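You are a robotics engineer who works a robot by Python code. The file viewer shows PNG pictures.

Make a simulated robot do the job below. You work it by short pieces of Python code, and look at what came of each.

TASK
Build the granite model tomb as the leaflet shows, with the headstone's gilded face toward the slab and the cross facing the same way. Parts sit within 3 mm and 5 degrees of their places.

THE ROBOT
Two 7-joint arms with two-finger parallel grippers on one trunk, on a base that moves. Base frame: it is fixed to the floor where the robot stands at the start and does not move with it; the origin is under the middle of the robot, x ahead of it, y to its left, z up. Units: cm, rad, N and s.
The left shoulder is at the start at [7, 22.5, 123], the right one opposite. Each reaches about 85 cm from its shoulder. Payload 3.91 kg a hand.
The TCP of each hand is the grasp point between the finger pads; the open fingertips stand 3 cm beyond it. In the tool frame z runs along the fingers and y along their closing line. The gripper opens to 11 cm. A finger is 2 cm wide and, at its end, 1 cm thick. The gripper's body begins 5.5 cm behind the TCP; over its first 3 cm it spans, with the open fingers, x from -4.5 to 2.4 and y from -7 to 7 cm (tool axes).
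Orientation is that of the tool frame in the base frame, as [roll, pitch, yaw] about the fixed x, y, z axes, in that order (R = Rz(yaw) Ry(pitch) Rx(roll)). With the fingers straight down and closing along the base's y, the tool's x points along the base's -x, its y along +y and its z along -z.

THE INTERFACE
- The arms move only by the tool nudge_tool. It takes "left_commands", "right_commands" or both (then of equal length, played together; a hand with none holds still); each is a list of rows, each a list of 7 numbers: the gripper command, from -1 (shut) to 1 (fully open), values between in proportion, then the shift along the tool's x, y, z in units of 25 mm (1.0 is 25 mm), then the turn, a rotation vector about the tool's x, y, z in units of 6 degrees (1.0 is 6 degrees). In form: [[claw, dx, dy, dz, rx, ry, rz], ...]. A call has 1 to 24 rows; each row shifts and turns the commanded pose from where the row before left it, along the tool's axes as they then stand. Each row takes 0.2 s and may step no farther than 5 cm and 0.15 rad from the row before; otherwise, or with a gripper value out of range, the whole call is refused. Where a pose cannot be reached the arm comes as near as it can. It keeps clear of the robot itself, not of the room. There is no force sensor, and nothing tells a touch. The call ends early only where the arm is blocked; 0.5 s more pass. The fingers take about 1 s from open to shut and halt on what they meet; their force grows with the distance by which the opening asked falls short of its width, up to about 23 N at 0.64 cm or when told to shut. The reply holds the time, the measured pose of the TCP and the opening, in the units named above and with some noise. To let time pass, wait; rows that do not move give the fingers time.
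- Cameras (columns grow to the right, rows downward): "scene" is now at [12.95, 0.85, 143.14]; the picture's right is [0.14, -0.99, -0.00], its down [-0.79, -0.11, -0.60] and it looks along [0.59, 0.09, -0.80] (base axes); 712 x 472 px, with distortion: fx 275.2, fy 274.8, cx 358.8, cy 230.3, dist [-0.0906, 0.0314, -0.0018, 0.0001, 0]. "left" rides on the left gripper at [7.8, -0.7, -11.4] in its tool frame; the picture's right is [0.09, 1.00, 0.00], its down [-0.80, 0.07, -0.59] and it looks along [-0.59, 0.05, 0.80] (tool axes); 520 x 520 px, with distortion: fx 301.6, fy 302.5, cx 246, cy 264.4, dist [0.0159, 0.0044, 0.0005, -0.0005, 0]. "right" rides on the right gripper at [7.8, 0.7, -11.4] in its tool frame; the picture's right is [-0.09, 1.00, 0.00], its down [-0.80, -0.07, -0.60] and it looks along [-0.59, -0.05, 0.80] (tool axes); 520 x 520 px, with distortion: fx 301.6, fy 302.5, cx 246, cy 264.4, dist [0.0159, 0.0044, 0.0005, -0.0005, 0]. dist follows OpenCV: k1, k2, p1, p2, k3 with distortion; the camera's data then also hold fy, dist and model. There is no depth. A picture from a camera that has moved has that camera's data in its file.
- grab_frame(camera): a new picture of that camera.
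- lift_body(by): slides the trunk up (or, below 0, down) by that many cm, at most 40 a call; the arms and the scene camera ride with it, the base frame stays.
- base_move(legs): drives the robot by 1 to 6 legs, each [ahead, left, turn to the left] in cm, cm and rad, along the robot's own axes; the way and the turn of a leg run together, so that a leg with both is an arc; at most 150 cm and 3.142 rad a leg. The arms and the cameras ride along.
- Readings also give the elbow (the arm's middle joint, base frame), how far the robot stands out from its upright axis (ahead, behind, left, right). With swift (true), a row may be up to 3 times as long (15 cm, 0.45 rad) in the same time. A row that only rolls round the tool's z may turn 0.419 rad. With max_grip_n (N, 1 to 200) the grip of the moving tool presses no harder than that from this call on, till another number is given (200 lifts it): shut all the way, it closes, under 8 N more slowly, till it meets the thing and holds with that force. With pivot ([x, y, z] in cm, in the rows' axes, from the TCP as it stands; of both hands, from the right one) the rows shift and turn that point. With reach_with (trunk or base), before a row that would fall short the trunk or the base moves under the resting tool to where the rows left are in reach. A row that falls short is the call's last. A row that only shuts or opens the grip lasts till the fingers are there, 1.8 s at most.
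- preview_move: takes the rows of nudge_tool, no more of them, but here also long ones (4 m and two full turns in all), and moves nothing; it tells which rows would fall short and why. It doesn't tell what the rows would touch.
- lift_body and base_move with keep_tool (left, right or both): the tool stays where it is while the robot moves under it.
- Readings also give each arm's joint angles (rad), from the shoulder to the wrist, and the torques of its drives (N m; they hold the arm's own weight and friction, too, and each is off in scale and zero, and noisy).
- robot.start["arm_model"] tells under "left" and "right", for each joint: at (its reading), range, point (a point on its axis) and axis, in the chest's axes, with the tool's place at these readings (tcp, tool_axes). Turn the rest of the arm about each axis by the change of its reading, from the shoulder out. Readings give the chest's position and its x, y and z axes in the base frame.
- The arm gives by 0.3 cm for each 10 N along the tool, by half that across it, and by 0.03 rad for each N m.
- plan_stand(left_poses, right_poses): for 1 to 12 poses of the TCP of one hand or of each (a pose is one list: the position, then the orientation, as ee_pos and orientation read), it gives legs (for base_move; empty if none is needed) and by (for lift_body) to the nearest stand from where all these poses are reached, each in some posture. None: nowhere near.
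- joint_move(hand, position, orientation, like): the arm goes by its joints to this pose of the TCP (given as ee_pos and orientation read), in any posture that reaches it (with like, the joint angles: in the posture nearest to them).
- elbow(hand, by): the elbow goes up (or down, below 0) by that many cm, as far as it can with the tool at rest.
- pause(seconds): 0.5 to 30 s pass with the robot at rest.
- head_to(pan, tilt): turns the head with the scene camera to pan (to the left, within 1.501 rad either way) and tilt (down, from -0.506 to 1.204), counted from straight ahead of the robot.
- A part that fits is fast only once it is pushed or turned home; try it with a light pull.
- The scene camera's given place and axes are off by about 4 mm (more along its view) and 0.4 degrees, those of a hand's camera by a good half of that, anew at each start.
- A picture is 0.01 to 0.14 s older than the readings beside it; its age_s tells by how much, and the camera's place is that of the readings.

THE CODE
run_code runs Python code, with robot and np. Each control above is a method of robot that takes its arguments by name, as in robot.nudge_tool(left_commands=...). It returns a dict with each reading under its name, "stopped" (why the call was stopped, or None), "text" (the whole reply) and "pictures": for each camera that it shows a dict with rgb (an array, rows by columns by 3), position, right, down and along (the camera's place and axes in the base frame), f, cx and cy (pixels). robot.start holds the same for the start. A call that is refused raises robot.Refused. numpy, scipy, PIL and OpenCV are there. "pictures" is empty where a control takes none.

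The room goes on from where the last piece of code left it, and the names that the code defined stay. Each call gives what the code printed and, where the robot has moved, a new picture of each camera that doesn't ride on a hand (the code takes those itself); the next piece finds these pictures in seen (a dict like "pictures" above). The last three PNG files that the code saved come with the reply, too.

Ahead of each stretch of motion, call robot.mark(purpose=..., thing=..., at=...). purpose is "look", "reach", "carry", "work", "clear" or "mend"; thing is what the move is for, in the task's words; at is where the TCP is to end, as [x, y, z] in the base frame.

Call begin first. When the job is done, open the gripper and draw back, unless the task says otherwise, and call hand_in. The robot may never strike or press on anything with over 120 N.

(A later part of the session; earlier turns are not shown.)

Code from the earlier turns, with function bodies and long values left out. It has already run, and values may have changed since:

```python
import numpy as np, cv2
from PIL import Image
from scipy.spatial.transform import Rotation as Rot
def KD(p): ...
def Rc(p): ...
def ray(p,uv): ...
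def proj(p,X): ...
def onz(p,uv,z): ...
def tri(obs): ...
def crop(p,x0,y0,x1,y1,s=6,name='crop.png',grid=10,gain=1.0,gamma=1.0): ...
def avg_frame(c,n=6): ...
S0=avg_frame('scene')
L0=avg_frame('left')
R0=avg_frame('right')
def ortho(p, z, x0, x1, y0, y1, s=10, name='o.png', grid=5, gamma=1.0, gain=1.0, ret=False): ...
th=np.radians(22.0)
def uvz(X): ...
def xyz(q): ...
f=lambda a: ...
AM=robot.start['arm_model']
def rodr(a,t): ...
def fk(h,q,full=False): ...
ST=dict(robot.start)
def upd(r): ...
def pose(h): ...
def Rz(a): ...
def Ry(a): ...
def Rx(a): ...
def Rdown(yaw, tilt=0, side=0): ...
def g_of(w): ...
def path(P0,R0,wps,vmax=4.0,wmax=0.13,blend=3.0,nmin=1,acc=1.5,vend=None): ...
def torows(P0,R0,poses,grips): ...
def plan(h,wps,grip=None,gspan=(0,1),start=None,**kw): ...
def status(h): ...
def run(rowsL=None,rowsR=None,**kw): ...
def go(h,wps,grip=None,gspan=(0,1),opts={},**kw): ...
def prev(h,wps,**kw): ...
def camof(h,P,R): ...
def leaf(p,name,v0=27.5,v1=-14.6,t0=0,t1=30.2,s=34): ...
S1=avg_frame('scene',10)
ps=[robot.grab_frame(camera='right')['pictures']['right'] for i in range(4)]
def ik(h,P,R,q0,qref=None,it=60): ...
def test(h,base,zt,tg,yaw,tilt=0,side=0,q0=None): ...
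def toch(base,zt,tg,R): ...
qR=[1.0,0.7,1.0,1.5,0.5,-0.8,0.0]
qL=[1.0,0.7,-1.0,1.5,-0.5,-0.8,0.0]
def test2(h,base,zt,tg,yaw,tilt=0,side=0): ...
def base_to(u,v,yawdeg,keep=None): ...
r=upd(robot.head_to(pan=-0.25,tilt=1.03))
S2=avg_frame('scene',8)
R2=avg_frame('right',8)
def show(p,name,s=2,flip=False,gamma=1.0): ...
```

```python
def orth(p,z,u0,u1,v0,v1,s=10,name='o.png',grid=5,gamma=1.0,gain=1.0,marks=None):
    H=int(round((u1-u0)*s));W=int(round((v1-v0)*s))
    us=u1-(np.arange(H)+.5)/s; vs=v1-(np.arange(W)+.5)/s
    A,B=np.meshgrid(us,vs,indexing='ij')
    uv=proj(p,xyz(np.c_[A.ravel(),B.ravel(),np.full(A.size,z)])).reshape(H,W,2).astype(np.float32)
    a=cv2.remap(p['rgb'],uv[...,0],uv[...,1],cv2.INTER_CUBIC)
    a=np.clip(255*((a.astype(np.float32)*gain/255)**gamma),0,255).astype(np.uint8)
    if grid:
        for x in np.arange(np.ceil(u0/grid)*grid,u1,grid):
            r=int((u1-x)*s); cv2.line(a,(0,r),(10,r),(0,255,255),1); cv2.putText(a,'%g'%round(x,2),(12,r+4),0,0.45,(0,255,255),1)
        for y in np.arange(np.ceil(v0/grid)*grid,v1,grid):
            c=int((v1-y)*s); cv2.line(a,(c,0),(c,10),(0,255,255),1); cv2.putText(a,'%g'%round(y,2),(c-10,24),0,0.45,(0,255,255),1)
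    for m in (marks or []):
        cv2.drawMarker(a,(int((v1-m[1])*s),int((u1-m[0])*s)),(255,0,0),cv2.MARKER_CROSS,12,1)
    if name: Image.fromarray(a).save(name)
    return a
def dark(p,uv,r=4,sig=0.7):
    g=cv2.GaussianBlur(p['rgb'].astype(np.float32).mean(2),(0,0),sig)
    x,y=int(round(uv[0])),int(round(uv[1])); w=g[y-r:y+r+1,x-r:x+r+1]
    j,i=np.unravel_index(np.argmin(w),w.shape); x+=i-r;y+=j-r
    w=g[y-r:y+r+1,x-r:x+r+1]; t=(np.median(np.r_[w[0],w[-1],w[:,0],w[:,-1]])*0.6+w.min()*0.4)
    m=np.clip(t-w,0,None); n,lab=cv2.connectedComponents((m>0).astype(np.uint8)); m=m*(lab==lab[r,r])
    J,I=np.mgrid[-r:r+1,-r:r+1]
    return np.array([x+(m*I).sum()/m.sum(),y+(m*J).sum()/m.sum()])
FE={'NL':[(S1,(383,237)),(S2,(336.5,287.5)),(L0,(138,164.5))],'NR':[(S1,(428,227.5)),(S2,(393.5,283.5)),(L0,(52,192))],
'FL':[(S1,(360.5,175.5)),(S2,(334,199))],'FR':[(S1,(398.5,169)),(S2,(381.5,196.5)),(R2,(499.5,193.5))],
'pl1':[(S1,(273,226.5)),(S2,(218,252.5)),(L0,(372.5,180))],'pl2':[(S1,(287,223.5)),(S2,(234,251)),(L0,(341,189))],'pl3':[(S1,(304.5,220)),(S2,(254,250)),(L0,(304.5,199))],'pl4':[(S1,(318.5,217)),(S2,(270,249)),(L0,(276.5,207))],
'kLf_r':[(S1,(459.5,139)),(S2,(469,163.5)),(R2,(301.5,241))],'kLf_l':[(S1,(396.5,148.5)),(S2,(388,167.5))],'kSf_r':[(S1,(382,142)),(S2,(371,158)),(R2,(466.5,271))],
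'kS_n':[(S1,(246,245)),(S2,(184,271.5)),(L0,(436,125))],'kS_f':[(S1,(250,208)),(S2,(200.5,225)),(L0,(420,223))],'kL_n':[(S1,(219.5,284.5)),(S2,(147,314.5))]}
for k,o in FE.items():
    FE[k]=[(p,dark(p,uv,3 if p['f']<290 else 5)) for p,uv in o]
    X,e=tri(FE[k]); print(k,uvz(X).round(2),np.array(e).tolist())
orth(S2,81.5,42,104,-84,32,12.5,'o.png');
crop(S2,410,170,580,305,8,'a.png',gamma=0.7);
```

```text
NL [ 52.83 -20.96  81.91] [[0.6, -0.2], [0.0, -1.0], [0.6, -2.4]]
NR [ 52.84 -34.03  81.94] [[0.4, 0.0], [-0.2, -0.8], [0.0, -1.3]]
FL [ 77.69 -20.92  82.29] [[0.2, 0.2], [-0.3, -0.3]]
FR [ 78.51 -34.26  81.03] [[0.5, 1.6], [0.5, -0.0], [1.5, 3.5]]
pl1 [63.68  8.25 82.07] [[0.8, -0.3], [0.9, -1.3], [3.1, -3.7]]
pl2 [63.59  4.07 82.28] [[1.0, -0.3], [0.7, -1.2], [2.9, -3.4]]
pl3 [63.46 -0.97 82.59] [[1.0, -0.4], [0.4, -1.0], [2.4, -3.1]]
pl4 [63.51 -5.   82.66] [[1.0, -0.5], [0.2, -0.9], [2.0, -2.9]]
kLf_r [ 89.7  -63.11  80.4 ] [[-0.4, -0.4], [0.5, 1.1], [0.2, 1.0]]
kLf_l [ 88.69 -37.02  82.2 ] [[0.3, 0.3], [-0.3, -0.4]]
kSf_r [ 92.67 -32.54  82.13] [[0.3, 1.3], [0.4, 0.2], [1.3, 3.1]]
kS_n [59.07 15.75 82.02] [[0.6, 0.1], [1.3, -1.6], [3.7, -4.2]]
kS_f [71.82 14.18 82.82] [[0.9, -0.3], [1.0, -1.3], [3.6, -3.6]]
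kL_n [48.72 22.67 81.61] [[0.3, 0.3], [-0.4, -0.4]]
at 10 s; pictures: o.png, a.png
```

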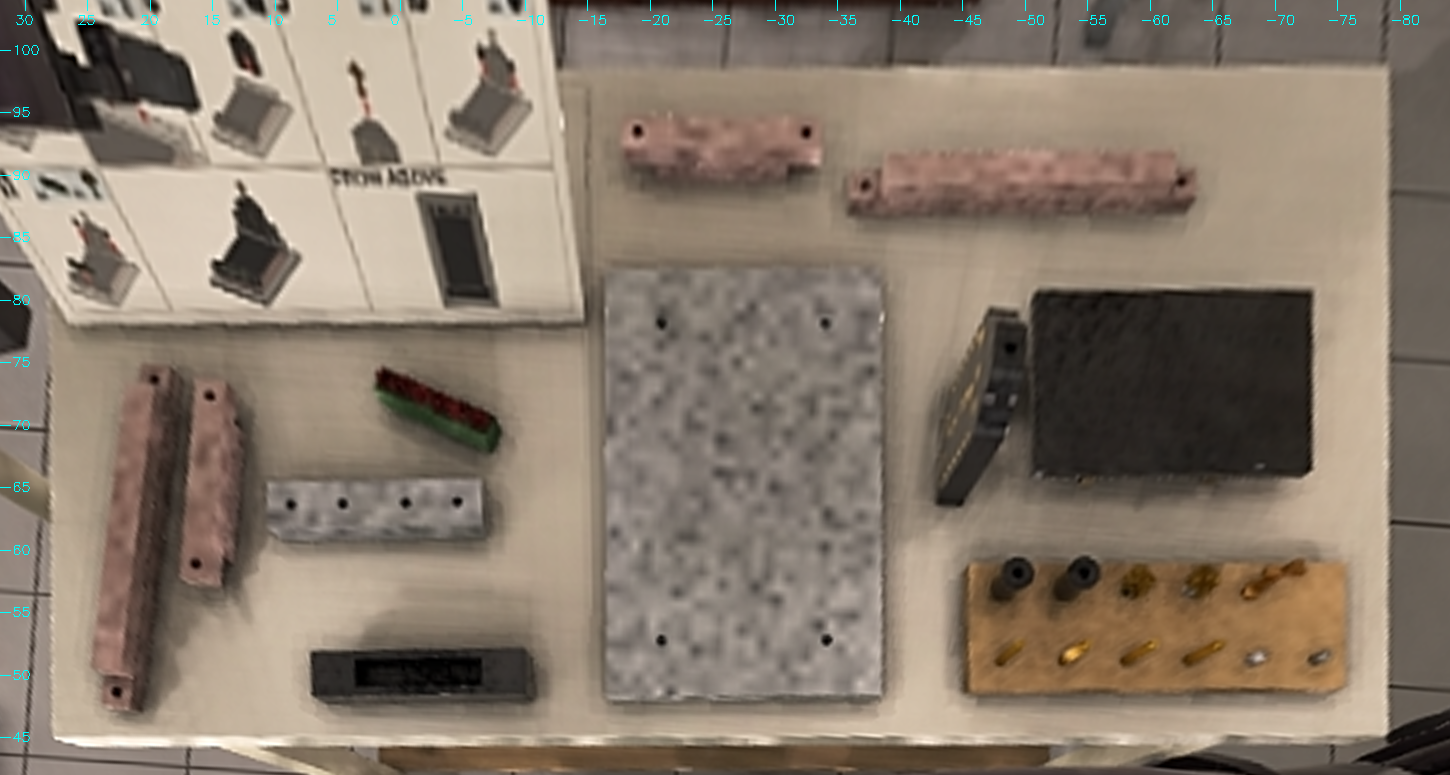

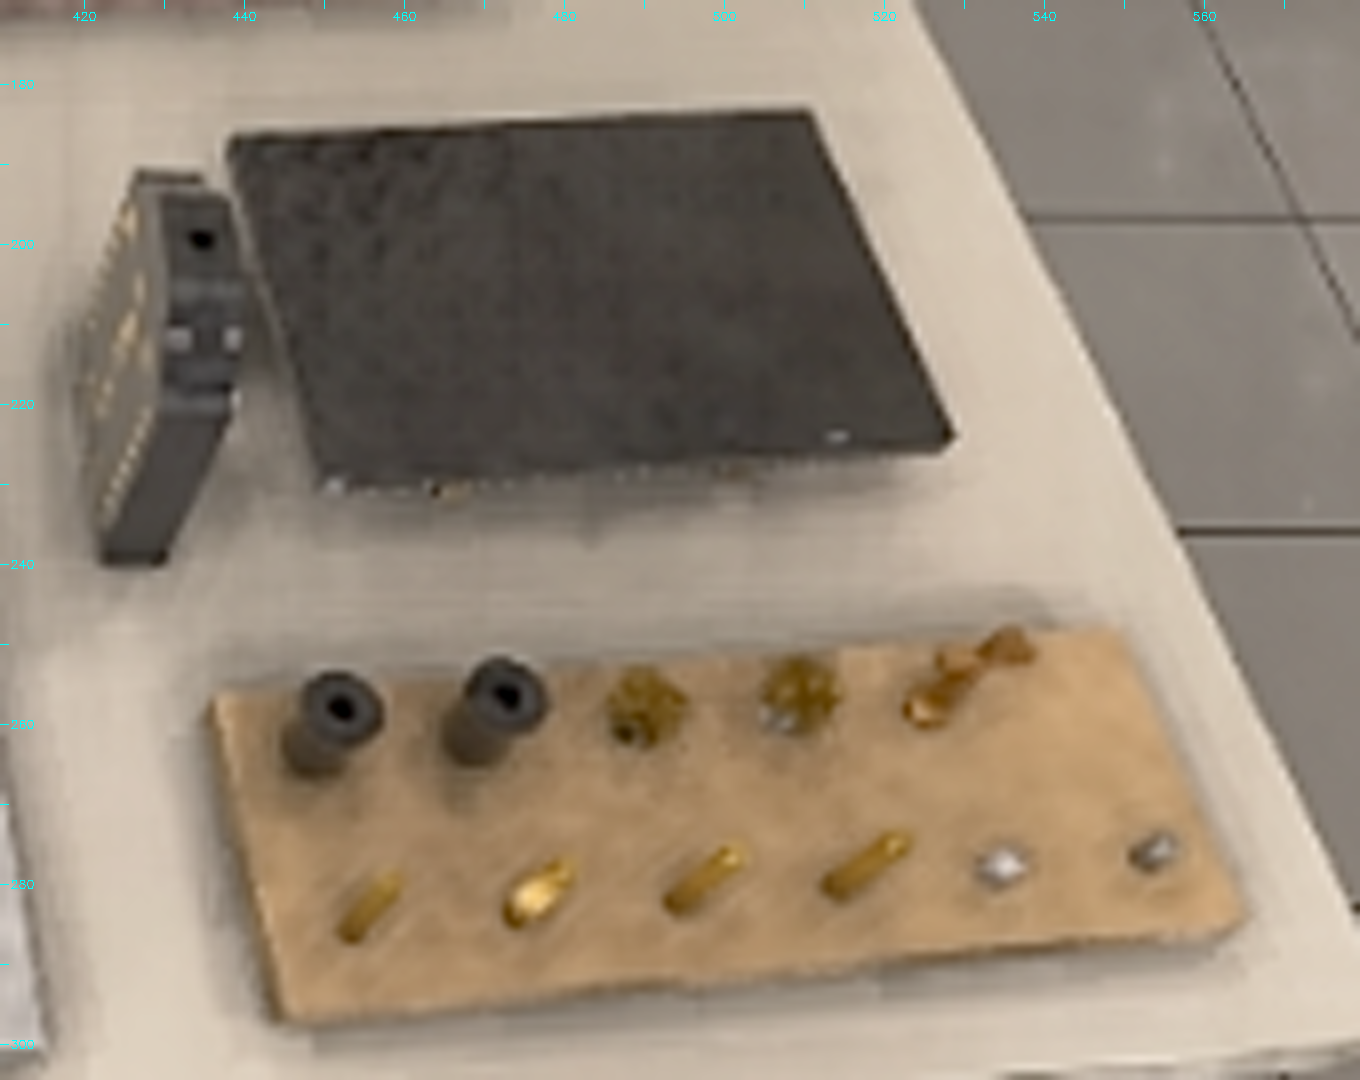

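```python
for s,r_ in [((438.5,187),(404,195.5)),((510.5,183.5),(260.5,183.5)),((528.5,224),(276,68)),((449.5,230),(451,87.5))]:
    X,e=tri([(S2,s),(R2,r_)]); print(uvz(X).round(2),e)
base=(19.3,-25,10.1)
for zt in [128,133,138]:
    print(zt)
    for n,tg,yaw,t in [('pin1',(51.3,-48.3,87),0,0),('pin1',(51.3,-48.3,93),0,0),('pin1',(51.3,-48.3,98),0,0),('pin4',(51.3,-63.3,93),0,0),('NR',(53,-34,93),0,0),('NL',(53,-21,93),0,0),('FL',(78.3,-21,87),0,0),('FL',(78.3,-21,87),30,0),('FR',(78.3,-34,87),0,0)]:
        print(' ',n,tg[2],yaw,test2('right',base,zt,tg,yaw,t))
```

```text
[ 78.97 -50.25  83.05] [array([0.3, 0.8]), array([0.3, 1.6])]
[ 79.11 -71.75  82.96] [array([0.5, 0.9]), array([0.6, 1.9])]
[ 65.08 -71.58  83.29] [array([1.1, 1.1]), array([1.2, 3.5])]
[ 65.13 -50.14  82.82] [array([0.5, 0.8]), array([0.3, 2. ])]
128
  pin1 87 0 q [-0.56  0.13  0.02  2.3   0.64 -1.78 -0.4 ] err 0.0 margin 0.22 elbow [ 17. -52. 102.]
  pin1 93 0 q [-0.53  0.2   0.05  2.44  0.55 -1.96 -0.29] err 0.0 margin 0.05 elbow [ 18. -54. 102.]
  pin1 98 0 q [-0.45  0.16  0.13  2.51  0.38 -2.01 -0.2 ] err 5.7 margin 0.00 elbow [ 20. -53. 101.]
  pin4 93 0 q [2.09 0.12 2.27 2.25 0.68 0.   2.71] err 0.0 margin 0.26 elbow [ 57. -46. 142.]
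  NR 93 0 q [-0.26  0.25 -0.41  2.32  0.3  -2.    0.37] err 0.0 margin 0.01 elbow [ 26. -53.  99.]
  NL 93 0 q [ 0.03  0.11 -0.75  2.07  0.23 -2.01  0.72] err 1.1 margin 0.00 elbow [ 33. -47.  98.]
  FL 87 0 q [ 0.57 -0.17 -0.29  1.08  0.21 -1.68  0.3 ] err 0.0 margin 0.23 elbow [ 46. -37. 104.]
  FL 87 30 q [ 0.57 -0.16 -0.22  1.09 -0.16 -1.68  0.08] err 0.0 margin 0.24 elbow [ 46. -38. 104.]
  FR 87 0 q [ 0.43 -0.   -0.16  1.32  0.35 -1.76 -0.02] err 0.0 margin 0.25 elbow [ 44. -43. 102.]
133
  pin1 87 0 q [-0.56 -0.05  0.11  2.17  0.44 -1.61 -0.38] err 0.0 margin 0.34 elbow [ 16. -47. 107.]
  pin1 93 0 q [-0.56  0.15  0.02  2.32  0.63 -1.81 -0.38] err 0.0 margin 0.19 elbow [ 17. -53. 107.]
  pin1 98 0 q [-0.53  0.2   0.05  2.44  0.55 -1.96 -0.29] err 0.0 margin 0.05 elbow [ 18. -54. 107.]
  pin4 93 0 q [ 1.93  0.18  2.37  2.15  0.65 -0.1   2.76] err 0.0 margin 0.19 elbow [ 59. -48. 142.]
  NR 93 0 q [-0.33  0.23 -0.4   2.22  0.3  -1.84  0.34] err 0.0 margin 0.17 elbow [ 24. -53. 105.]
  NL 93 0 q [-0.03  0.12 -0.74  1.98  0.23 -1.88  0.7 ] err 0.0 margin 0.13 elbow [ 31. -48. 103.]
  FL 87 0 q [ 0.57 -0.16 -0.25  0.94 -0.05 -1.53  0.52] err 0.0 margin 0.24 elbow [ 46. -38. 109.]
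  FL 87 30 q [ 0.6  -0.13 -0.22  0.91 -0.41 -1.52  0.32] err 0.0 margin 0.27 elbow [ 47. -38. 110.]
  FR 87 0 q [ 0.4  -0.03 -0.1   1.21  0.22 -1.62  0.06] err 0.0 margin 0.37 elbow [ 43. -42. 106.]
138
  pin1 87 0 q [-0.53 -0.16  0.32  2.02 -0.3  -1.47  0.12] err 0.0 margin 0.24 elbow [ 16. -44. 111.]
  pin1 93 0 q [-0.56 -0.    0.07  2.19  0.54 -1.65 -0.42] err 0.0 margin 0.32 elbow [ 16. -48. 112.]
  pin1 98 0 q [-0.56  0.15  0.02  2.32  0.63 -1.81 -0.38] err 0.0 margin 0.19 elbow [ 17. -53. 112.]
  pin4 93 0 q [-0.34 -0.06  0.55  2.01  0.81 -1.75 -1.16] err 0.0 margin 0.26 elbow [ 22. -47. 109.]
  NR 93 0 q [-0.37  0.18 -0.36  2.1   0.26 -1.69  0.33] err 0.0 margin 0.32 elbow [ 22. -52. 110.]
  NL 93 0 q [-0.08  0.11 -0.72  1.87  0.23 -1.74  0.68] err 0.0 margin 0.27 elbow [ 30. -48. 108.]
  FL 87 0 q [ 0.63 -0.14 -0.27  0.72 -0.25 -1.36  0.72] err 0.0 margin 0.26 elbow [ 48. -38. 115.]
  FL 87 30 q [ 0.66 -0.11 -0.29  0.68 -0.4  -1.33  0.35] err 0.0 margin 0.29 elbow [ 49. -38. 116.]
  FR 87 0 q [ 0.42 -0.03 -0.06  1.05  0.05 -1.47  0.2 ] err 0.0 margin 0.37 elbow [ 44. -42. 112.]
at 10 s; pictures: none, as the robot has not moved
```

```python
def RT(yaw,tilt=0,side=0): return Rdown(22+yaw,tilt,side)
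def eul(R): return Rot.from_matrix(R).as_euler('xyz').tolist()
Pp=xyz([51.8,-48.3,97.5])
robot.mark(purpose='reach',thing='the first brass pin',at=xyz([51.3,-48.3,86]).tolist())
r=upd(robot.lift_body(by=13)); print(r['stopped'],ST['chest position'])
try:
    r=upd(robot.joint_move(hand='right',position=Pp.tolist(),orientation=eul(RT(0)),like=[-0.48,0.3,-0.05,2.34,0.7,-1.85,-0.3])); print(r['text'])
except robot.Refused as e: print('REF',e)
R3=avg_frame('right',8); show(R3,'b.png')
```

```text
None [27.64, -15.87, 135.89]
REF it found no way there; nothing moved
at 13 s; pictures: scene, b.png
```

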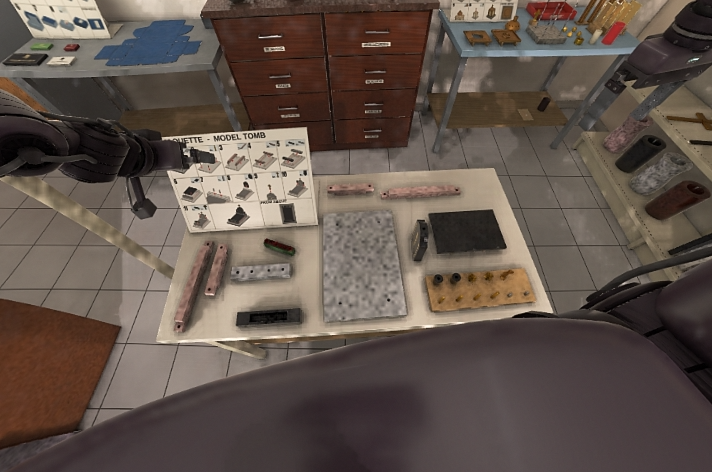

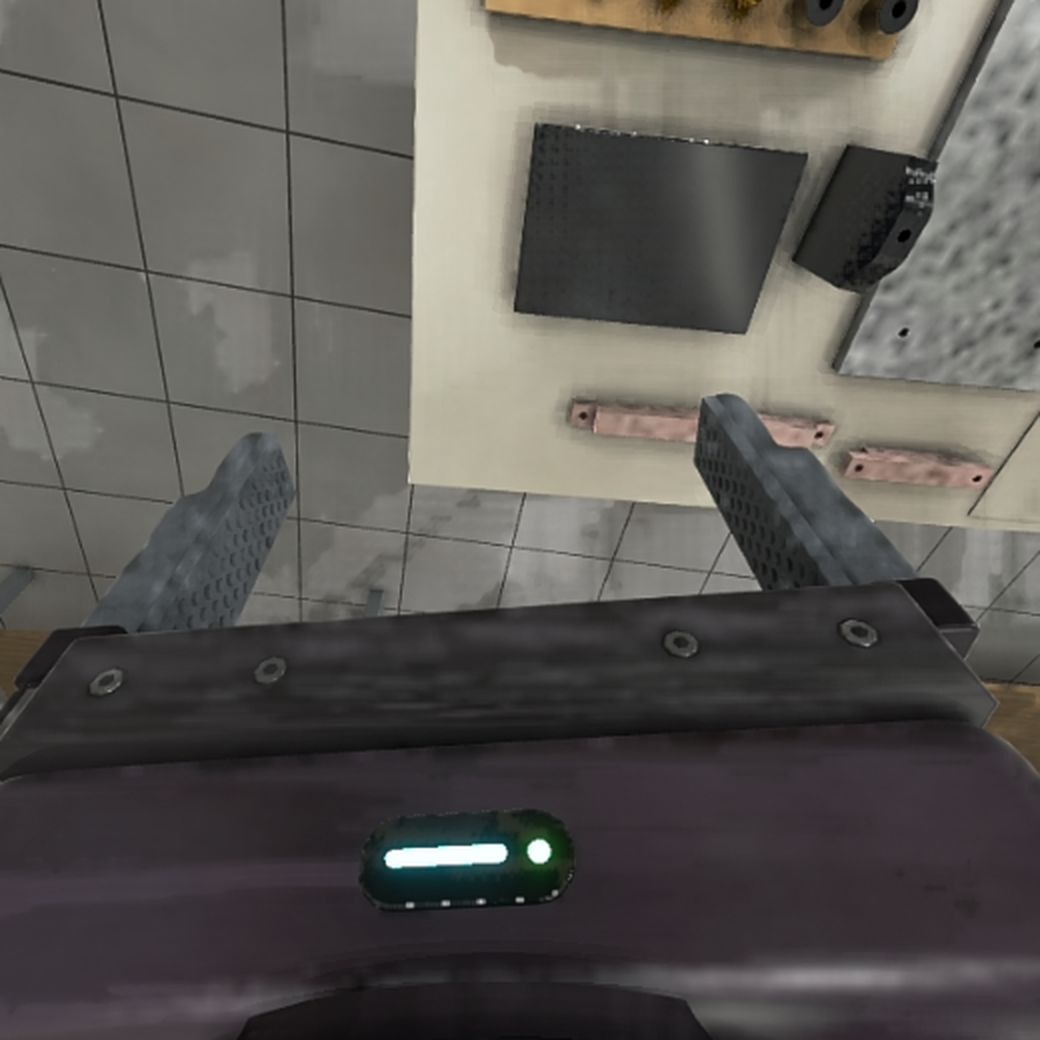

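```python
status('right')
r=prev('right',[(Pp,RT(0))])
r=prev('right',[(Pp,RT(0)),(xyz([51.3,-48.3,87]),RT(0)),(xyz([51.3,-48.3,94]),RT(0)),(xyz([78,-21,94]),RT(0)),(xyz([78,-21,87]),RT(0))])
def chest():
    return np.array(ST['chest position']),np.array(ST['chest axes']).T
c,C=chest()
q0=np.array(ST['right_joint angles']); 
p,T=fk('right',q0); print(uvz(c+C@p))
for like in ([-0.48,0.3,-0.05,2.34,0.7,-1.85,-0.3],[-0.3,1.0,-0.5,2.2,1.3,-1.0,0.5]):
    q1,e,m,el=ik('right',C.T@(Pp-c),C.T@RT(0),like,it=11); print(q1.round(2),e,m,el.round(0))
    for t in np.linspace(0,1,7):
        p,T,pts,ax=fk('right',q0+(q1-q0)*t,True); print('  ',uvz(c+C@p).round(0),(C@T[:,2]).round(2),pts[3].round(0))
```

```text
right xyz [ 93.19 -43.3  126.88] uvz [ 70.18 -75.06 126.88] rpy [ 3.138e+00 -3.000e-03 -2.577e+00] open 11.0 q [-0.244, 2.459, -0.307, 1.431, -1.028, 0.935, 1.679] elbow [61.96, -43.64, 157.52] t 12.6
13 every row is in reach
24 right hand would fall short: row 12, 17, 18, 19, 20, 21, 22, 23, 24 (row 12: joint 1, 2 at its end (1 is at the shoulder); short by 0.8 cm and 0.0 rad; another posture of the arm reaches the last pose; with reach_with the robot looks for a place from which the rows are in reach)
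[ 69.68080594 -74.90262956 127.12855801]
[-0.53  0.23 -0.01  2.35  0.72 -1.88 -0.38] 5.265624052013191e-14 0.1320987785112271 [ -6. -29. -26.]
   [ 70. -75. 127.] [ 0.  0. -1.] [ 14. -42.  22.]
   [ 73. -73. 111.] [ 0.16  0.14 -0.98] [ 12. -49.  13.]
   [ 76. -64. 102.] [ 0.42  0.33 -0.85] [ 10. -52.   3.]
   [ 77. -58.  99.] [ 0.68  0.33 -0.65] [  6. -52.  -7.]
   [ 73. -57. 100.] [ 0.78  0.06 -0.62] [  1. -47. -16.]
   [ 64. -55.  98.] [ 0.53 -0.17 -0.83] [ -3. -39. -23.]
   [ 52. -48.  97.] [ 0. -0. -1.] [ -6. -29. -26.]
[-0.53 -0.04  0.18  2.36  0.2  -1.84 -0.19] 1.0359865982020587e-12 0.15017747584296792 [ -7. -21. -27.]
   [ 70. -75. 127.] [ 0.  0. -1.] [ 14. -42.  22.]
   [ 71. -72. 110.] [ 0.1   0.14 -0.99] [ 12. -49.  12.]
   [ 73. -63.  99.] [ 0.31  0.33 -0.89] [  9. -52.   1.]
   [ 74. -55.  97.] [ 0.55  0.36 -0.75] [  4. -50. -11.]
   [ 71. -53.  97.] [ 0.67  0.16 -0.72] [ -0. -44. -20.]
   [ 63. -53.  97.] [ 0.48 -0.07 -0.87] [ -5. -33. -26.]
   [ 52. -48.  97.] [ 0. -0. -1.] [ -7. -21. -27.]
at 13 s; pictures: scene
```

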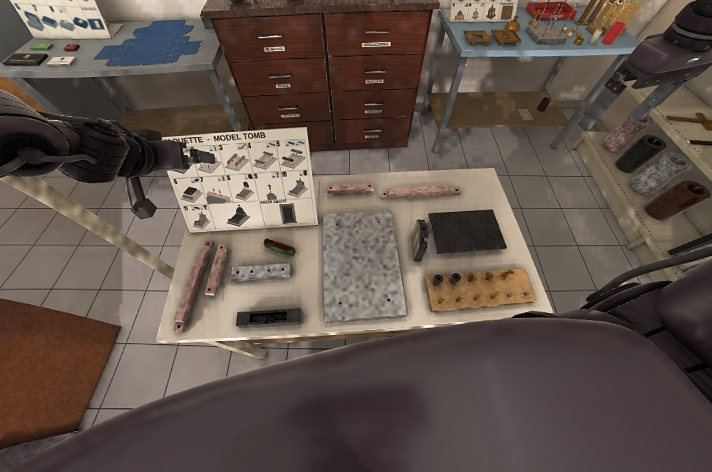

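```python
def jpath_dev(h,q1):
    c,C=chest(); q0=np.array(ST[h+'_joint angles'])
    Ps=np.array([c+C@fk(h,q0+(q1-q0)*t)[0] for t in np.linspace(0,1,21)])
    a,b=Ps[0],Ps[-1]; d=(b-a)/np.linalg.norm(b-a); t=np.clip((Ps-a)@d,0,np.linalg.norm(b-a))
    return np.linalg.norm(Ps-a-t[:,None]*d,axis=1).max().round(1),Ps[:,2].min().round(1)
for tg,t in [((56,-53,101),0),((58,-56,103),0),((60,-58,104),0),((58,-56,104),12),((60,-58,106),15),((62,-60,104),0),((57,-54,102),15)]:
    q1,e,m,el=ik('right',C.T@(xyz(tg)-c),C.T@RT(0,t),[-0.2,0.4,0,2.1,0.8,-1.7,-0.3]); print(tg,t,q1.round(2),round(e,2),round(m,2),el.round(0),jpath_dev('right',q1))
```

```text
(56, -53, 101) 0 [-0.34  0.13  0.25  2.29  0.47 -2.01 -0.44] 0.99 0.0 [ -1. -27. -29.] (np.float64(20.3), np.float64(101.0))
(58, -56, 103) 0 [-0.21  0.09  0.39  2.24  0.32 -2.01 -0.47] 4.54 0.0 [  2. -26. -29.] (np.float64(20.2), np.float64(103.2))
(60, -58, 104) 0 [-0.1   0.09  0.47  2.17  0.24 -2.01 -0.48] 6.13 0.0 [  5. -26. -30.] (np.float64(20.0), np.float64(104.3))
(58, -56, 104) 12 [-0.32  0.11  0.33  2.35  0.67 -1.93 -0.7 ] 0.0 0.07 [ -1. -26. -29.] (np.float64(21.2), np.float64(104.0))
(60, -58, 106) 15 [-0.22  0.1   0.42  2.32  0.64 -1.96 -0.76] 0.0 0.05 [  2. -26. -29.] (np.float64(21.5), np.float64(106.0))
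(62, -60, 104) 0 [-0.02  0.11  0.51  2.08  0.2  -2.01 -0.51] 5.78 0.0 [  8. -27. -30.] (np.float64(19.8), np.float64(104.3))
(57, -54, 102) 15 [-0.42  0.09  0.23  2.38  0.83 -1.79 -0.77] 0.0 0.14 [ -4. -25. -28.] (np.float64(20.9), np.float64(102.0))
at 13 s; pictures: none, as the robot has not moved
```

```python
def ik0(h,P,R,q0,it=40,fix=None):
    lo,hi=np.array(AM[h]['range']).T; q=np.array(q0,float)
    for i in range(it):
        p,T,pts,ax=fk(h,q,True)
        e=np.r_[(P-p)/30,Rot.from_matrix(R@T.T).as_rotvec()]
        J=np.r_[np.cross(ax,p-pts).T/30,ax.T]
        dq=J.T@np.linalg.solve(J@J.T+1e-5*np.eye(6),e); dq*=min(1,0.3/max(np.abs(dq).max(),1e-9)); q=q+dq
        if np.abs(e).max()<1e-7: break
    p,T,pts,ax=fk(h,q,True)
    return q,np.linalg.norm(P-p),np.minimum(q-lo,hi-q).min(),pts[3]
def sweep(h,Pw,Rw,q0,n=14,step=0.25,dirs=(1,-1),dev=False,cC=None):
    c,C=cC or chest(); P=C.T@(Pw-c); R=C.T@Rw
    qs,e,m,el=ik0(h,P,R,q0); out=[]
    for sg in dirs:
        q=qs.copy(); nv=None; lst=[]
        for k in range(n):
            p,T,pts,ax=fk(h,q,True); J=np.r_[np.cross(ax,p-pts).T/30,ax.T]
            v=np.linalg.svd(J)[2][-1]
            if nv is None: v=v*np.sign(v[1])*sg
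            else: v=v*np.sign(v@nv)
            nv=v; q,e,m,el=ik0(h,P,R,q+step*v); lst.append((q.copy(),e,m,el))
        out=out+lst if sg<0 else lst[::-1]+[(qs,*ik0(h,P,R,qs)[1:])]
    for q,e,m,el in out: print(q.round(2),'e%.1f m%.2f'%(e,m),el.round(0),jpath_dev(h,q) if dev else '')
    return out
o=sweep('right',Pp,RT(0),[-0.5,0.3,0,2.35,0.7,-1.85,-0.3],n=14,step=0.4,dirs=(1,),dev=True)
```

```text
[ 1.63  0.2  -3.22  2.13  3.22 -2.64 -0.06] e0.0 m-1.75 [ 36. -28.   0.] (np.float64(21.2), np.float64(93.9))
[ 1.63  0.45 -3.05  2.13  3.01 -2.64 -0.2 ] e0.0 m-1.54 [ 34. -35.  -0.] (np.float64(20.1), np.float64(95.6))
[ 1.58  0.69 -2.86  2.14  2.8  -2.6  -0.33] e0.0 m-1.34 [ 30. -41.  -2.] (np.float64(18.9), np.float64(96.7))
[ 1.45  0.88 -2.63  2.16  2.62 -2.54 -0.43] e0.0 m-1.16 [ 26. -45.  -4.] (np.float64(17.6), np.float64(97.2))
[ 1.27  1.02 -2.36  2.17  2.48 -2.48 -0.5 ] e0.0 m-1.01 [ 22. -47.  -6.] (np.float64(16.5), np.float64(97.5))
[ 1.04  1.1  -2.08  2.18  2.36 -2.43 -0.54] e0.0 m-0.89 [ 19. -48.  -8.] (np.float64(15.9), np.float64(97.5))
[ 0.8   1.13 -1.79  2.19  2.26 -2.38 -0.58] e0.0 m-0.79 [ 17. -49. -10.] (np.float64(15.7), np.float64(97.5))
[ 0.54  1.14 -1.5   2.2   2.16 -2.33 -0.6 ] e0.0 m-0.70 [ 14. -49. -12.] (np.float64(16.2), np.float64(97.5))
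[ 0.3   1.11 -1.21  2.22  2.06 -2.28 -0.62] e0.0 m-0.59 [ 12. -48. -14.] (np.float64(17.1), np.float64(97.5))
[ 0.06  1.05 -0.93  2.23  1.94 -2.22 -0.64] e0.0 m-0.47 [  9. -48. -16.] (np.float64(18.3), np.float64(97.5))
[-0.15  0.94 -0.67  2.25  1.78 -2.15 -0.64] e0.0 m-0.31 [  5. -46. -19.] (np.float64(19.5), np.float64(97.5))
[-0.31  0.79 -0.45  2.27  1.56 -2.07 -0.62] e0.0 m-0.10 [  2. -43. -21.] (np.float64(20.4), np.float64(97.5))
[-0.42  0.6  -0.27  2.3   1.31 -1.99 -0.57] e0.0 m0.02 [ -2. -39. -24.] (np.float64(20.8), np.float64(97.5))
[-0.49  0.41 -0.13  2.33  1.01 -1.92 -0.49] e0.0 m0.09 [ -5. -34. -25.] (np.float64(20.6), np.float64(97.2))
[-0.53  0.23 -0.01  2.35  0.71 -1.87 -0.38] e0.0 m0.13 [ -6. -29. -26.] (np.float64(20.2), np.float64(97.1))
at 13 s; pictures: none, as the robot has not moved
```

```python
for n,tg in [('pin',(51.8,-48.3,97.5)),('pinlow',(51.3,-48.3,87)),('NL',(53,-21,90)),('FL',(78.3,-21,88))]:
    print(n); q0=[1.0,1.0,1.2,2.0,0.9,-0.3,2.3] if n!='FL' else [1.3,0.1,1.5,1.0,1.0,-0.5,1.6]
    o=sweep('right',xyz(tg),RT(0),q0,n=5,step=0.45,dev=(n=='pin'))
```

```text
pin
[-0.02  0.22  0.22  2.15  3.51 -0.93  2.8 ] e0.0 m-2.05 [  8. -29. -29.] (np.float64(26.9), np.float64(97.5))
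[ 0.04  0.03  0.28  2.13  3.18 -0.96  3.01] e0.0 m-1.71 [ 10. -24. -30.] (np.float64(26.3), np.float64(97.5))
[ 0.1  -0.15  0.36  2.14  2.84 -0.94  3.22] e0.0 m-1.38 [ 11. -19. -29.] (np.float64(26.1), np.float64(97.5))
[ 0.16 -0.35  0.46  2.17  2.52 -0.88  3.39] e0.0 m-1.05 [ 13. -13. -28.] (np.float64(26.4), np.float64(97.5))
[ 0.27 -0.55  0.62  2.2   2.22 -0.79  3.51] e0.0 m-0.75 [ 15.  -8. -25.] (np.float64(27.3), np.float64(97.5))
[ 0.45 -0.72  0.84  2.23  1.96 -0.68  3.55] e0.0 m-0.55 [ 18.  -4. -21.] (np.float64(29.1), np.float64(97.5))
[ 0.68 -0.83  1.12  2.25  1.75 -0.59  3.55] e0.0 m-0.55 [ 21.  -1. -16.] (np.float64(32.1), np.float64(97.5))
[ 0.94 -0.89  1.41  2.27  1.57 -0.51  3.54] e0.0 m-0.54 [ 23.  -0. -12.] (np.float64(37.3), np.float64(97.5))
[ 1.22 -0.88  1.71  2.29  1.4  -0.44  3.51] e0.0 m-0.51 [26. -0. -7.] (np.float64(43.5), np.float64(97.5))
[ 1.48 -0.83  2.01  2.31  1.23 -0.38  3.47] e0.0 m-0.46 [28. -1. -3.] (np.float64(50.5), np.float64(97.5))
[ 1.73 -0.71  2.28  2.33  1.03 -0.31  3.41] e0.0 m-0.40 [30. -4.  3.] (np.float64(57.3), np.float64(97.5))
pinlow
[-0.11 -0.12  0.18  1.81  2.39 -1.43  3.88] e0.0 m-0.92 [  5. -19. -30.] 
[-0.14 -0.22  0.21  1.86  2.09 -1.36  4.12] e0.0 m-1.12 [  4. -16. -29.] 
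[-0.11 -0.38  0.34  1.91  1.85 -1.24  4.2 ] e0.0 m-1.20 [  5. -12. -28.] 
[ 0.01 -0.59  0.57  1.95  1.64 -1.08  4.16] e0.0 m-1.16 [  9.  -7. -25.] 
[ 0.21 -0.75  0.85  1.97  1.48 -0.94  4.08] e0.0 m-1.08 [ 13.  -3. -22.] 
[ 0.45 -0.84  1.16  1.99  1.35 -0.82  3.99] e0.0 m-0.99 [ 17.  -1. -19.] 
[ 0.71 -0.87  1.47  2.01  1.22 -0.72  3.91] e0.0 m-0.91 [ 20.  -1. -16.] 
[ 0.98 -0.85  1.79  2.03  1.1  -0.64  3.82] e0.0 m-0.82 [ 24.  -1. -12.] 
[ 1.23 -0.77  2.09  2.04  0.96 -0.55  3.72] e0.0 m-0.72 [28. -3. -8.] 
[ 1.45 -0.62  2.37  2.06  0.8  -0.46  3.6 ] e0.0 m-0.60 [31. -6. -4.] 
[ 1.62 -0.41  2.61  2.08  0.6  -0.38  3.46] e0.0 m-0.45 [ 34. -11.  -0.] 
NL
[ 0.31 -0.2  -0.6   1.32  3.28 -1.46  3.81] e0.0 m-1.81 [ 17. -15. -27.] 
[ 0.28 -0.24 -0.63  1.32  2.98 -1.46  4.15] e0.0 m-1.52 [ 16. -14. -27.] 
[ 0.23 -0.26 -0.65  1.36  2.69 -1.43  4.47] e0.0 m-1.46 [ 15. -13. -27.] 
[ 0.15 -0.3  -0.64  1.43  2.38 -1.36  4.75] e0.0 m-1.75 [ 12. -12. -28.] 
[ 0.04 -0.38 -0.56  1.51  2.1  -1.22  4.94] e0.0 m-1.94 [  9. -10. -27.] 
[-0.08 -0.55 -0.41  1.58  1.84 -1.02  5.  ] e0.0 m-2.00 [  6.  -6. -25.] 
[-0.17 -0.77 -0.22  1.64  1.63 -0.79  4.96] e0.0 m-1.96 [  5.  -1. -21.] 
[-0.2  -1.01 -0.01  1.69  1.43 -0.57  4.88] e0.0 m-1.88 [  5.   3. -16.] 
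[-0.13 -1.21  0.24  1.72  1.25 -0.41  4.78] e0.0 m-1.78 [  7.   6. -11.] 
[ 0.07 -1.34  0.54  1.75  1.14 -0.31  4.71] e0.0 m-1.71 [ 9.  7. -8.] 
[ 0.33 -1.4   0.88  1.76  1.07 -0.26  4.67] e0.0 m-1.67 [10.  7. -6.] 
FL
[ 1.48 -0.15  3.62  0.79 -0.6   0.6   3.06] e0.0 m-1.05 [ 36. -17.  -4.] 
[ 1.54 -0.21  3.4   0.85 -0.33  0.66  3.31] e0.0 m-0.83 [ 36. -16.  -3.] 
[ 1.56 -0.28  3.18  0.88 -0.05  0.68  3.57] e0.0 m-0.61 [ 35. -14.  -2.] 
[ 1.55 -0.36  2.96  0.87  0.23  0.67  3.83] e0.0 m-0.82 [ 35. -12.  -2.] 
[ 1.5  -0.42  2.72  0.82  0.49  0.63  4.07] e0.0 m-1.07 [ 34. -11.  -3.] 
[ 1.43 -0.47  2.47  0.74  0.73  0.54  4.31] e0.0 m-1.31 [ 33. -10.  -5.] 
[ 1.34 -0.48  2.19  0.63  0.93  0.42  4.54] e0.0 m-1.54 [ 33. -10.  -7.] 
[ 1.26 -0.48  1.91  0.5   1.08  0.26  4.75] e0.0 m-1.75 [ 33. -10.  -9.] 
[ 1.19 -0.45  1.61  0.38  1.17  0.06  4.95] e0.0 m-1.94 [ 32. -11. -10.] 
[ 1.14 -0.44  1.3   0.3   1.21 -0.18  5.12] e0.0 m-2.12 [ 32. -11. -11.] 
[ 1.07 -0.45  0.98  0.3   1.21 -0.44  5.26] e0.0 m-2.26 [ 31. -11. -12.]
at 13 s; pictures: none, as the robot has not moved
```

```python
for n,tg in [('pin',(51.8,-48.3,97.5)),('NL',(53,-21,90)),('FL',(78.3,-21,88))]:
    print(n); q0=[1.0,1.0,-1.7,2.0,-0.9,0.0,2.3] if n!='FL' else [1.3,0.1,-1.5,1.0,-1.0,-0.3,1.6]
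    o=sweep('right',xyz(tg),RT(0),q0,n=6,step=0.45,dev=(n=='pin'))
```

```text
pin
[-0.13  0.76 -0.    2.22 -2.02 -0.71  2.52] e0.0 m-0.56 [  6. -43. -22.] (np.float64(10.8), np.float64(96.9))
[-0.1   1.01 -0.16  2.25 -1.75 -0.59  2.5 ] e0.0 m-0.28 [  7. -48. -16.] (np.float64(10.9), np.float64(97.0))
[ 0.03  1.21 -0.4   2.28 -1.54 -0.5   2.53] e0.0 m-0.07 [  9. -50. -11.] (np.float64(11.3), np.float64(97.1))
[ 0.28  1.33 -0.7   2.29 -1.41 -0.45  2.55] e0.0 m0.06 [ 10. -51.  -8.] (np.float64(12.3), np.float64(97.2))
[ 0.57  1.38 -1.03  2.3  -1.33 -0.42  2.57] e0.0 m0.13 [ 11. -51.  -5.] (np.float64(13.6), np.float64(97.2))
[ 0.87  1.4  -1.35  2.3  -1.28 -0.4   2.58] e0.0 m0.19 [ 12. -52.  -4.] (np.float64(14.9), np.float64(97.1))
[ 1.17  1.4  -1.68  2.31 -1.23 -0.38  2.59] e0.0 m0.20 [ 13. -52.  -3.] (np.float64(16.1), np.float64(96.8))
[ 1.48  1.39 -2.01  2.31 -1.18 -0.36  2.61] e0.0 m0.20 [ 14. -51.  -1.] (np.float64(17.1), np.float64(96.4))
[ 1.77  1.35 -2.33  2.32 -1.11 -0.33  2.63] e0.0 m0.19 [ 15. -51.   0.] (np.float64(17.8), np.float64(95.9))
[ 2.04  1.25 -2.64  2.33 -0.99 -0.3   2.66] e0.0 m-0.08 [ 17. -50.   3.] (np.float64(17.8), np.float64(95.2))
[ 2.21  1.06 -2.89  2.34 -0.81 -0.25  2.72] e0.0 m-0.33 [ 20. -48.   8.] (np.float64(17.2), np.float64(94.5))
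[ 2.28  0.8  -3.07  2.35 -0.55 -0.19  2.82] e0.0 m-0.51 [ 24. -44.  12.] (np.float64(16.1), np.float64(93.8))
[ 2.27  0.5  -3.21  2.36 -0.27 -0.16  2.93] e0.0 m-0.64 [ 28. -37.  16.] (np.float64(15.3), np.float64(93.0))
NL
[ 0.32 -0.15 -0.59  1.35 -2.73 -1.43  3.52] e0.0 m-1.27 [ 17. -17. -27.] 
[ 0.32 -0.07 -0.61  1.42 -2.43 -1.37  3.23] e0.0 m-0.97 [ 18. -19. -28.] 
[ 0.36  0.04 -0.71  1.5  -2.15 -1.25  3.02] e0.0 m-0.68 [ 19. -22. -27.] 
[ 0.47  0.18 -0.91  1.57 -1.9  -1.07  2.94] e0.0 m-0.43 [ 21. -26. -26.] 
[ 0.65  0.28 -1.16  1.62 -1.69 -0.86  2.95] e0.0 m-0.23 [ 25. -29. -23.] 
[ 0.87  0.33 -1.43  1.67 -1.51 -0.67  3.02] e0.0 m-0.05 [ 29. -30. -18.] 
[ 1.09  0.33 -1.7   1.71 -1.34 -0.49  3.1 ] e0.0 m-0.10 [ 32. -30. -13.] 
[ 1.32  0.26 -1.97  1.74 -1.15 -0.32  3.22] e0.0 m-0.21 [ 35. -28.  -8.] 
[ 1.52  0.14 -2.21  1.78 -0.94 -0.17  3.35] e0.0 m-0.35 [ 36. -25.  -3.] 
[ 1.7  -0.02 -2.42  1.81 -0.71 -0.05  3.5 ] e0.0 m-0.50 [ 36. -20.   2.] 
[ 1.84 -0.22 -2.61  1.83 -0.45  0.03  3.67] e0.0 m-0.67 [ 35. -15.   6.] 
[ 1.96 -0.45 -2.78  1.85 -0.18  0.08  3.85] e0.0 m-0.85 [32. -9.  9.] 
[ 2.04 -0.68 -2.94  1.85  0.1   0.08  4.03] e0.0 m-1.03 [28. -3.  9.] 
FL
[ 0.61 -0.13 -0.24  0.85 -0.34 -1.46  0.79] e0.0 m0.27 [ 25. -18. -23.] 
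[ 0.67 -0.09 -0.27  0.77 -0.64 -1.41  1.08] e0.0 m0.31 [ 27. -19. -22.] 
[ 0.77 -0.06 -0.36  0.65 -0.89 -1.3   1.35] e0.0 m0.35 [ 29. -20. -20.] 
[ 0.89 -0.03 -0.55  0.52 -1.06 -1.11  1.58] e0.0 m0.37 [ 31. -20. -17.] 
[ 1.   -0.03 -0.81  0.4  -1.15 -0.86  1.76] e0.0 m0.31 [ 32. -20. -15.] 
[ 1.09 -0.06 -1.1   0.32 -1.2  -0.59  1.9 ] e0.0 m0.27 [ 33. -19. -13.] 
[ 1.15 -0.1  -1.4   0.28 -1.21 -0.31  2.04] e0.0 m0.25 [ 34. -17. -12.] 
[ 1.2  -0.11 -1.7   0.33 -1.2  -0.04  2.21] e0.0 m0.27 [ 34. -17. -11.] 
[ 1.26 -0.1  -1.98  0.45 -1.12  0.19  2.4 ] e0.0 m0.30 [ 35. -18. -10.] 
[ 1.34 -0.09 -2.24  0.58 -0.98  0.37  2.62] e0.0 m0.31 [ 35. -18.  -8.] 
[ 1.42 -0.11 -2.48  0.71 -0.79  0.52  2.86] e0.0 m0.08 [ 36. -18.  -6.] 
[ 1.5  -0.16 -2.71  0.8  -0.55  0.61  3.11] e0.0 m-0.15 [ 36. -17.  -4.] 
[ 1.55 -0.22 -2.93  0.86 -0.28  0.67  3.37] e0.0 m-0.36 [ 36. -15.  -3.]
at 13 s; pictures: none, as the robot has not moved
```

```python
c,C=chest()
for tg,t in [((56,-53,98),0),((58,-55,98),0),((60,-56,98),0),((62,-56,98),0),((64,-58,98),0),((58,-60,98),0),((56,-60,98),0),((54,-58,98),0)]:
  for q5 in [0.0,-0.7]:
    q1,e,m,el=ik0('right',C.T@(xyz(tg)-c),C.T@RT(0,t),[-0.2,0.1+q5*0.3,0.2,2.0,q5,-1.8,-0.3]); print(tg,t,q1.round(2),round(e,2),round(m,2),el.round(0),jpath_dev('right',q1))
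```

```text
(56, -53, 98) 0 [-0.32 -0.09  0.38  2.24  0.11 -1.91 -0.32] 0.0 0.1 [ -1. -20. -29.] (np.float64(19.6), np.float64(98.0))
(56, -53, 98) 0 [-0.2  -0.3   0.59  2.23 -0.38 -1.92 -0.11] 0.0 0.08 [  3. -15. -29.] (np.float64(19.0), np.float64(98.0))
(58, -55, 98) 0 [-0.23 -0.07  0.44  2.16  0.1  -1.93 -0.36] 0.0 0.08 [  2. -21. -30.] (np.float64(19.6), np.float64(98.0))
(58, -55, 98) 0 [-0.11 -0.25  0.65  2.16 -0.37 -1.94 -0.15] 0.0 0.07 [  5. -16. -29.] (np.float64(18.9), np.float64(98.0))
(60, -56, 98) 0 [-0.16 -0.04  0.46  2.09  0.1  -1.94 -0.37] 0.0 0.07 [  4. -22. -30.] (np.float64(19.3), np.float64(98.0))
(60, -56, 98) 0 [-0.04 -0.2   0.66  2.09 -0.37 -1.95 -0.15] 0.0 0.06 [  7. -17. -30.] (np.float64(18.5), np.float64(98.0))
(62, -56, 98) 0 [-0.1  -0.01  0.45  2.03  0.09 -1.94 -0.35] 0.0 0.07 [  5. -23. -30.] (np.float64(18.9), np.float64(98.0))
(62, -56, 98) 0 [ 0.   -0.16  0.64  2.03 -0.36 -1.95 -0.13] 0.0 0.05 [  8. -19. -30.] (np.float64(18.0), np.float64(98.0))
(64, -58, 98) 0 [-0.02  0.02  0.49  1.95  0.09 -1.94 -0.39] 0.0 0.07 [  8. -24. -30.] (np.float64(18.8), np.float64(98.0))
(64, -58, 98) 0 [ 0.07 -0.11  0.67  1.94 -0.36 -1.95 -0.15] 0.0 0.06 [ 10. -20. -30.] (np.float64(17.9), np.float64(98.0))
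(58, -60, 98) 0 [-0.16 -0.07  0.6   2.1   0.09 -1.94 -0.51] 0.0 0.07 [  4. -21. -30.] (np.float64(20.6), np.float64(98.0))
(58, -60, 98) 0 [-0.02 -0.21  0.8   2.1  -0.36 -1.95 -0.3 ] 0.0 0.06 [  7. -17. -30.] (np.float64(19.8), np.float64(98.0))
(56, -60, 98) 0 [-0.21 -0.11  0.63  2.16  0.1  -1.93 -0.55] 0.0 0.08 [  2. -20. -30.] (np.float64(21.2), np.float64(98.0))
(56, -60, 98) 0 [-0.06 -0.26  0.83  2.15 -0.36 -1.94 -0.34] 0.0 0.07 [  6. -16. -29.] (np.float64(20.4), np.float64(98.0))
(54, -58, 98) 0 [-0.3  -0.15  0.58  2.24  0.11 -1.91 -0.52] 0.0 0.1 [ -0. -19. -29.] (np.float64(21.6), np.float64(98.0))
(54, -58, 98) 0 [-0.14 -0.33  0.79  2.23 -0.36 -1.92 -0.32] 0.0 0.08 [  4. -14. -29.] (np.float64(21.0), np.float64(98.0))
at 13 s; pictures: none, as the robot has not moved
```

```python
Pq=xyz([62,-56,98.5])
try:
    r=upd(robot.joint_move(hand='right',position=Pq.tolist(),orientation=eul(RT(0)),like=[-0.1,0.0,0.45,2.03,0.09,-1.94,-0.35])); print(r['text'])
    R4=avg_frame('right',8); show(R4,'b.png')
except robot.Refused as e: print('REF',e)
```

```text
REF it found no way there; nothing moved
at 13 s; pictures: scene
```

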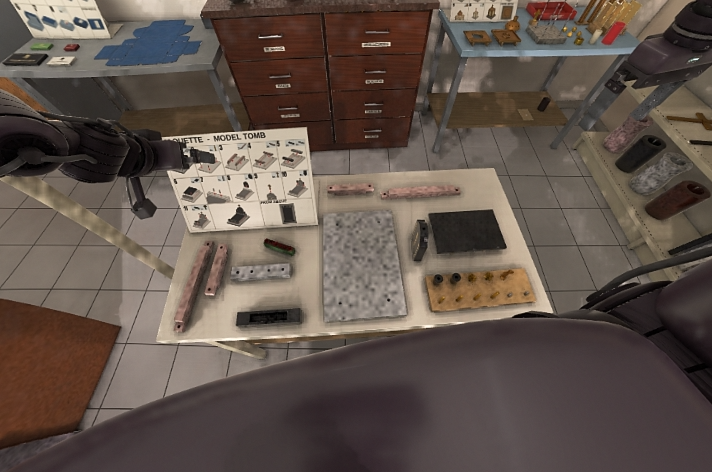

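```python
Pp=xyz([51.3,-49,97.5]); Rp=RT(90)
q1,e,m,el=ik0('right',C.T@(Pp-c),C.T@Rp,[0.9,1.35,-1.4,2.3,-1.27,-0.4,1.0]); print(q1.round(2),m,el.round(0),jpath_dev('right',q1))
q0=np.array(ST['right_joint angles'])
for t in np.linspace(0,1,7):
    p,T,pts,ax=fk('right',q0+(q1-q0)*t,True); print('  ',uvz(c+C@p).round(0),(C@T[:,2]).round(2),pts[3].round(0))
try:
    r=upd(robot.joint_move(hand='right',position=Pp.tolist(),orientation=eul(Rp),like=q1.tolist())); print(r['text'])
    R4=avg_frame('right',8); show(R4,'b.png')
except robot.Refused as e: print('REF',e)
```

```text
[ 0.9   1.44 -1.4   2.32 -1.25 -0.39  0.99] 0.1951681638226983 [ 11. -52.  -3.] (np.float64(14.8), np.float64(97.1))
   [ 70. -75. 127.] [ 0.  0. -1.] [ 14. -42.  22.]
   [ 63. -79. 120.] [-0.04 -0.03 -1.  ] [  9. -46.  19.]
   [ 58. -78. 112.] [-0.1  -0.03 -0.99] [  6. -49.  15.]
   [ 54. -73. 105.] [-0.15 -0.04 -0.99] [  5. -51.  10.]
   [ 52. -65. 100.] [-0.16 -0.04 -0.99] [  5. -52.   5.]
   [ 52. -57.  97.] [-0.11 -0.04 -0.99] [  8. -52.   0.]
   [ 51. -49.  97.] [ 0. -0. -1.] [ 11. -52.  -3.]
clock: 15.5
left_ee_pos: [65.04, 35.46, 117.07]
left_orientation: [-3.138, 0.726, -2.757]
left_opening: 10.99
left_joint angles: [1.981, 1.038, -2.042, 1.927, -0.815, -0.302, 2.199]
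left_joint torques: [15.23, -2.57, 8.99, -1.18, 0.86, -0.24, 0.25]
left_elbow: [21.29, 36.3, 142.39]
right_ee_pos: [66.11, -26.11, 97.52]
right_orientation: [3.138, -0.003, -1.188]
right_opening: 11.0
right_joint angles: [0.73, 1.429, -1.236, 2.313, -1.262, -0.412, 0.979]
right_joint torques: [6.55, 6.56, 5.52, 3.32, 0.06, 0.15, 0.01]
right_elbow: [64.59, -53.77, 132.61]
trunk travel left (down, up): [-85.4, 8.6]
robot x, y, heading: [27.21, -15.97, 0.561]
stands out: [63.3, 26.5, 55.0, 58.9]
chest position: [27.68, -15.77, 136.28]
chest axes: [[0.8451, 0.5347, -0.0031], [-0.5347, 0.8451, 0.0004], [0.0029, 0.0014, 1.0]]
head pan, tilt: [-0.248, 1.03]
at 16 s; pictures: scene, b.png
```

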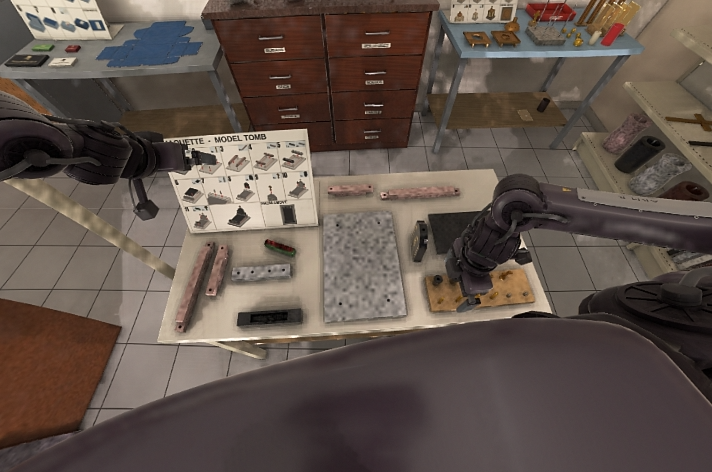

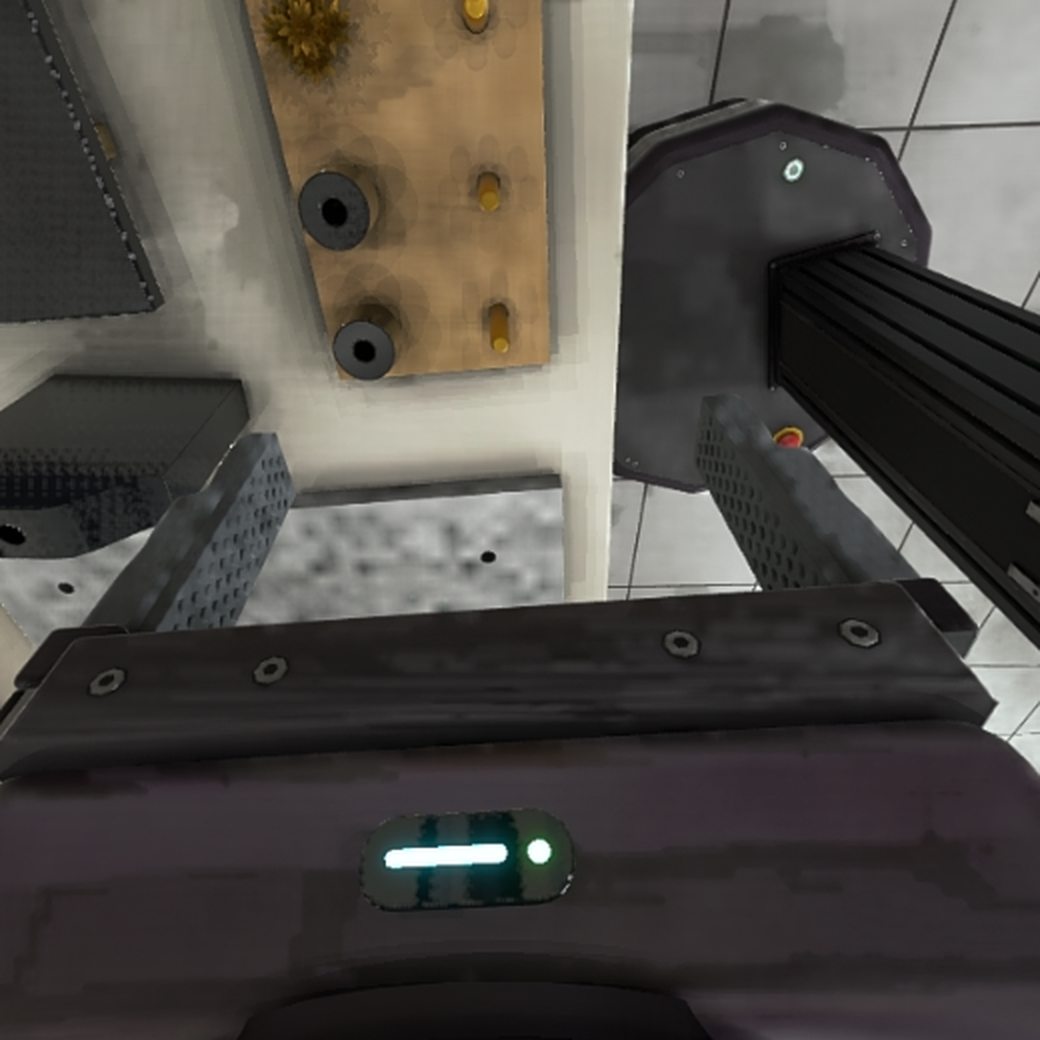

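```python
S3=avg_frame('scene',8)
P_,R_=pose('right'); print(R_.T@(R4['position']-P_)); print((R_.T@Rc(R4)).T.round(4))
P_,R_=pose('left'); L3=avg_frame('left',4); print(R_.T@(L3['position']-P_)); print((R_.T@Rc(L3)).T.round(4))
a=crop(R0,70,200,170,320,8,'a.png',gamma=0.7); b=crop(R0,335,185,435,305,8,'a.png',gamma=0.7)
Image.fromarray(np.hstack([a,b])).save('a.png')
crop(R4,140,70,290,200,9,'b.png',gamma=0.8);
```

```text
[  7.65177444   0.63939848 -11.33487175]
[[-0.0864  0.9963 -0.0019]
 [-0.7994 -0.0705 -0.5966]
 [-0.5945 -0.05    0.8025]]
[  7.89403434  -0.65621602 -11.33806432]
[[ 0.0882  0.9961 -0.001 ]
 [-0.8002  0.0703 -0.5956]
 [-0.5932  0.0534  0.8032]]
at 16 s; pictures: a.png, b.png
```

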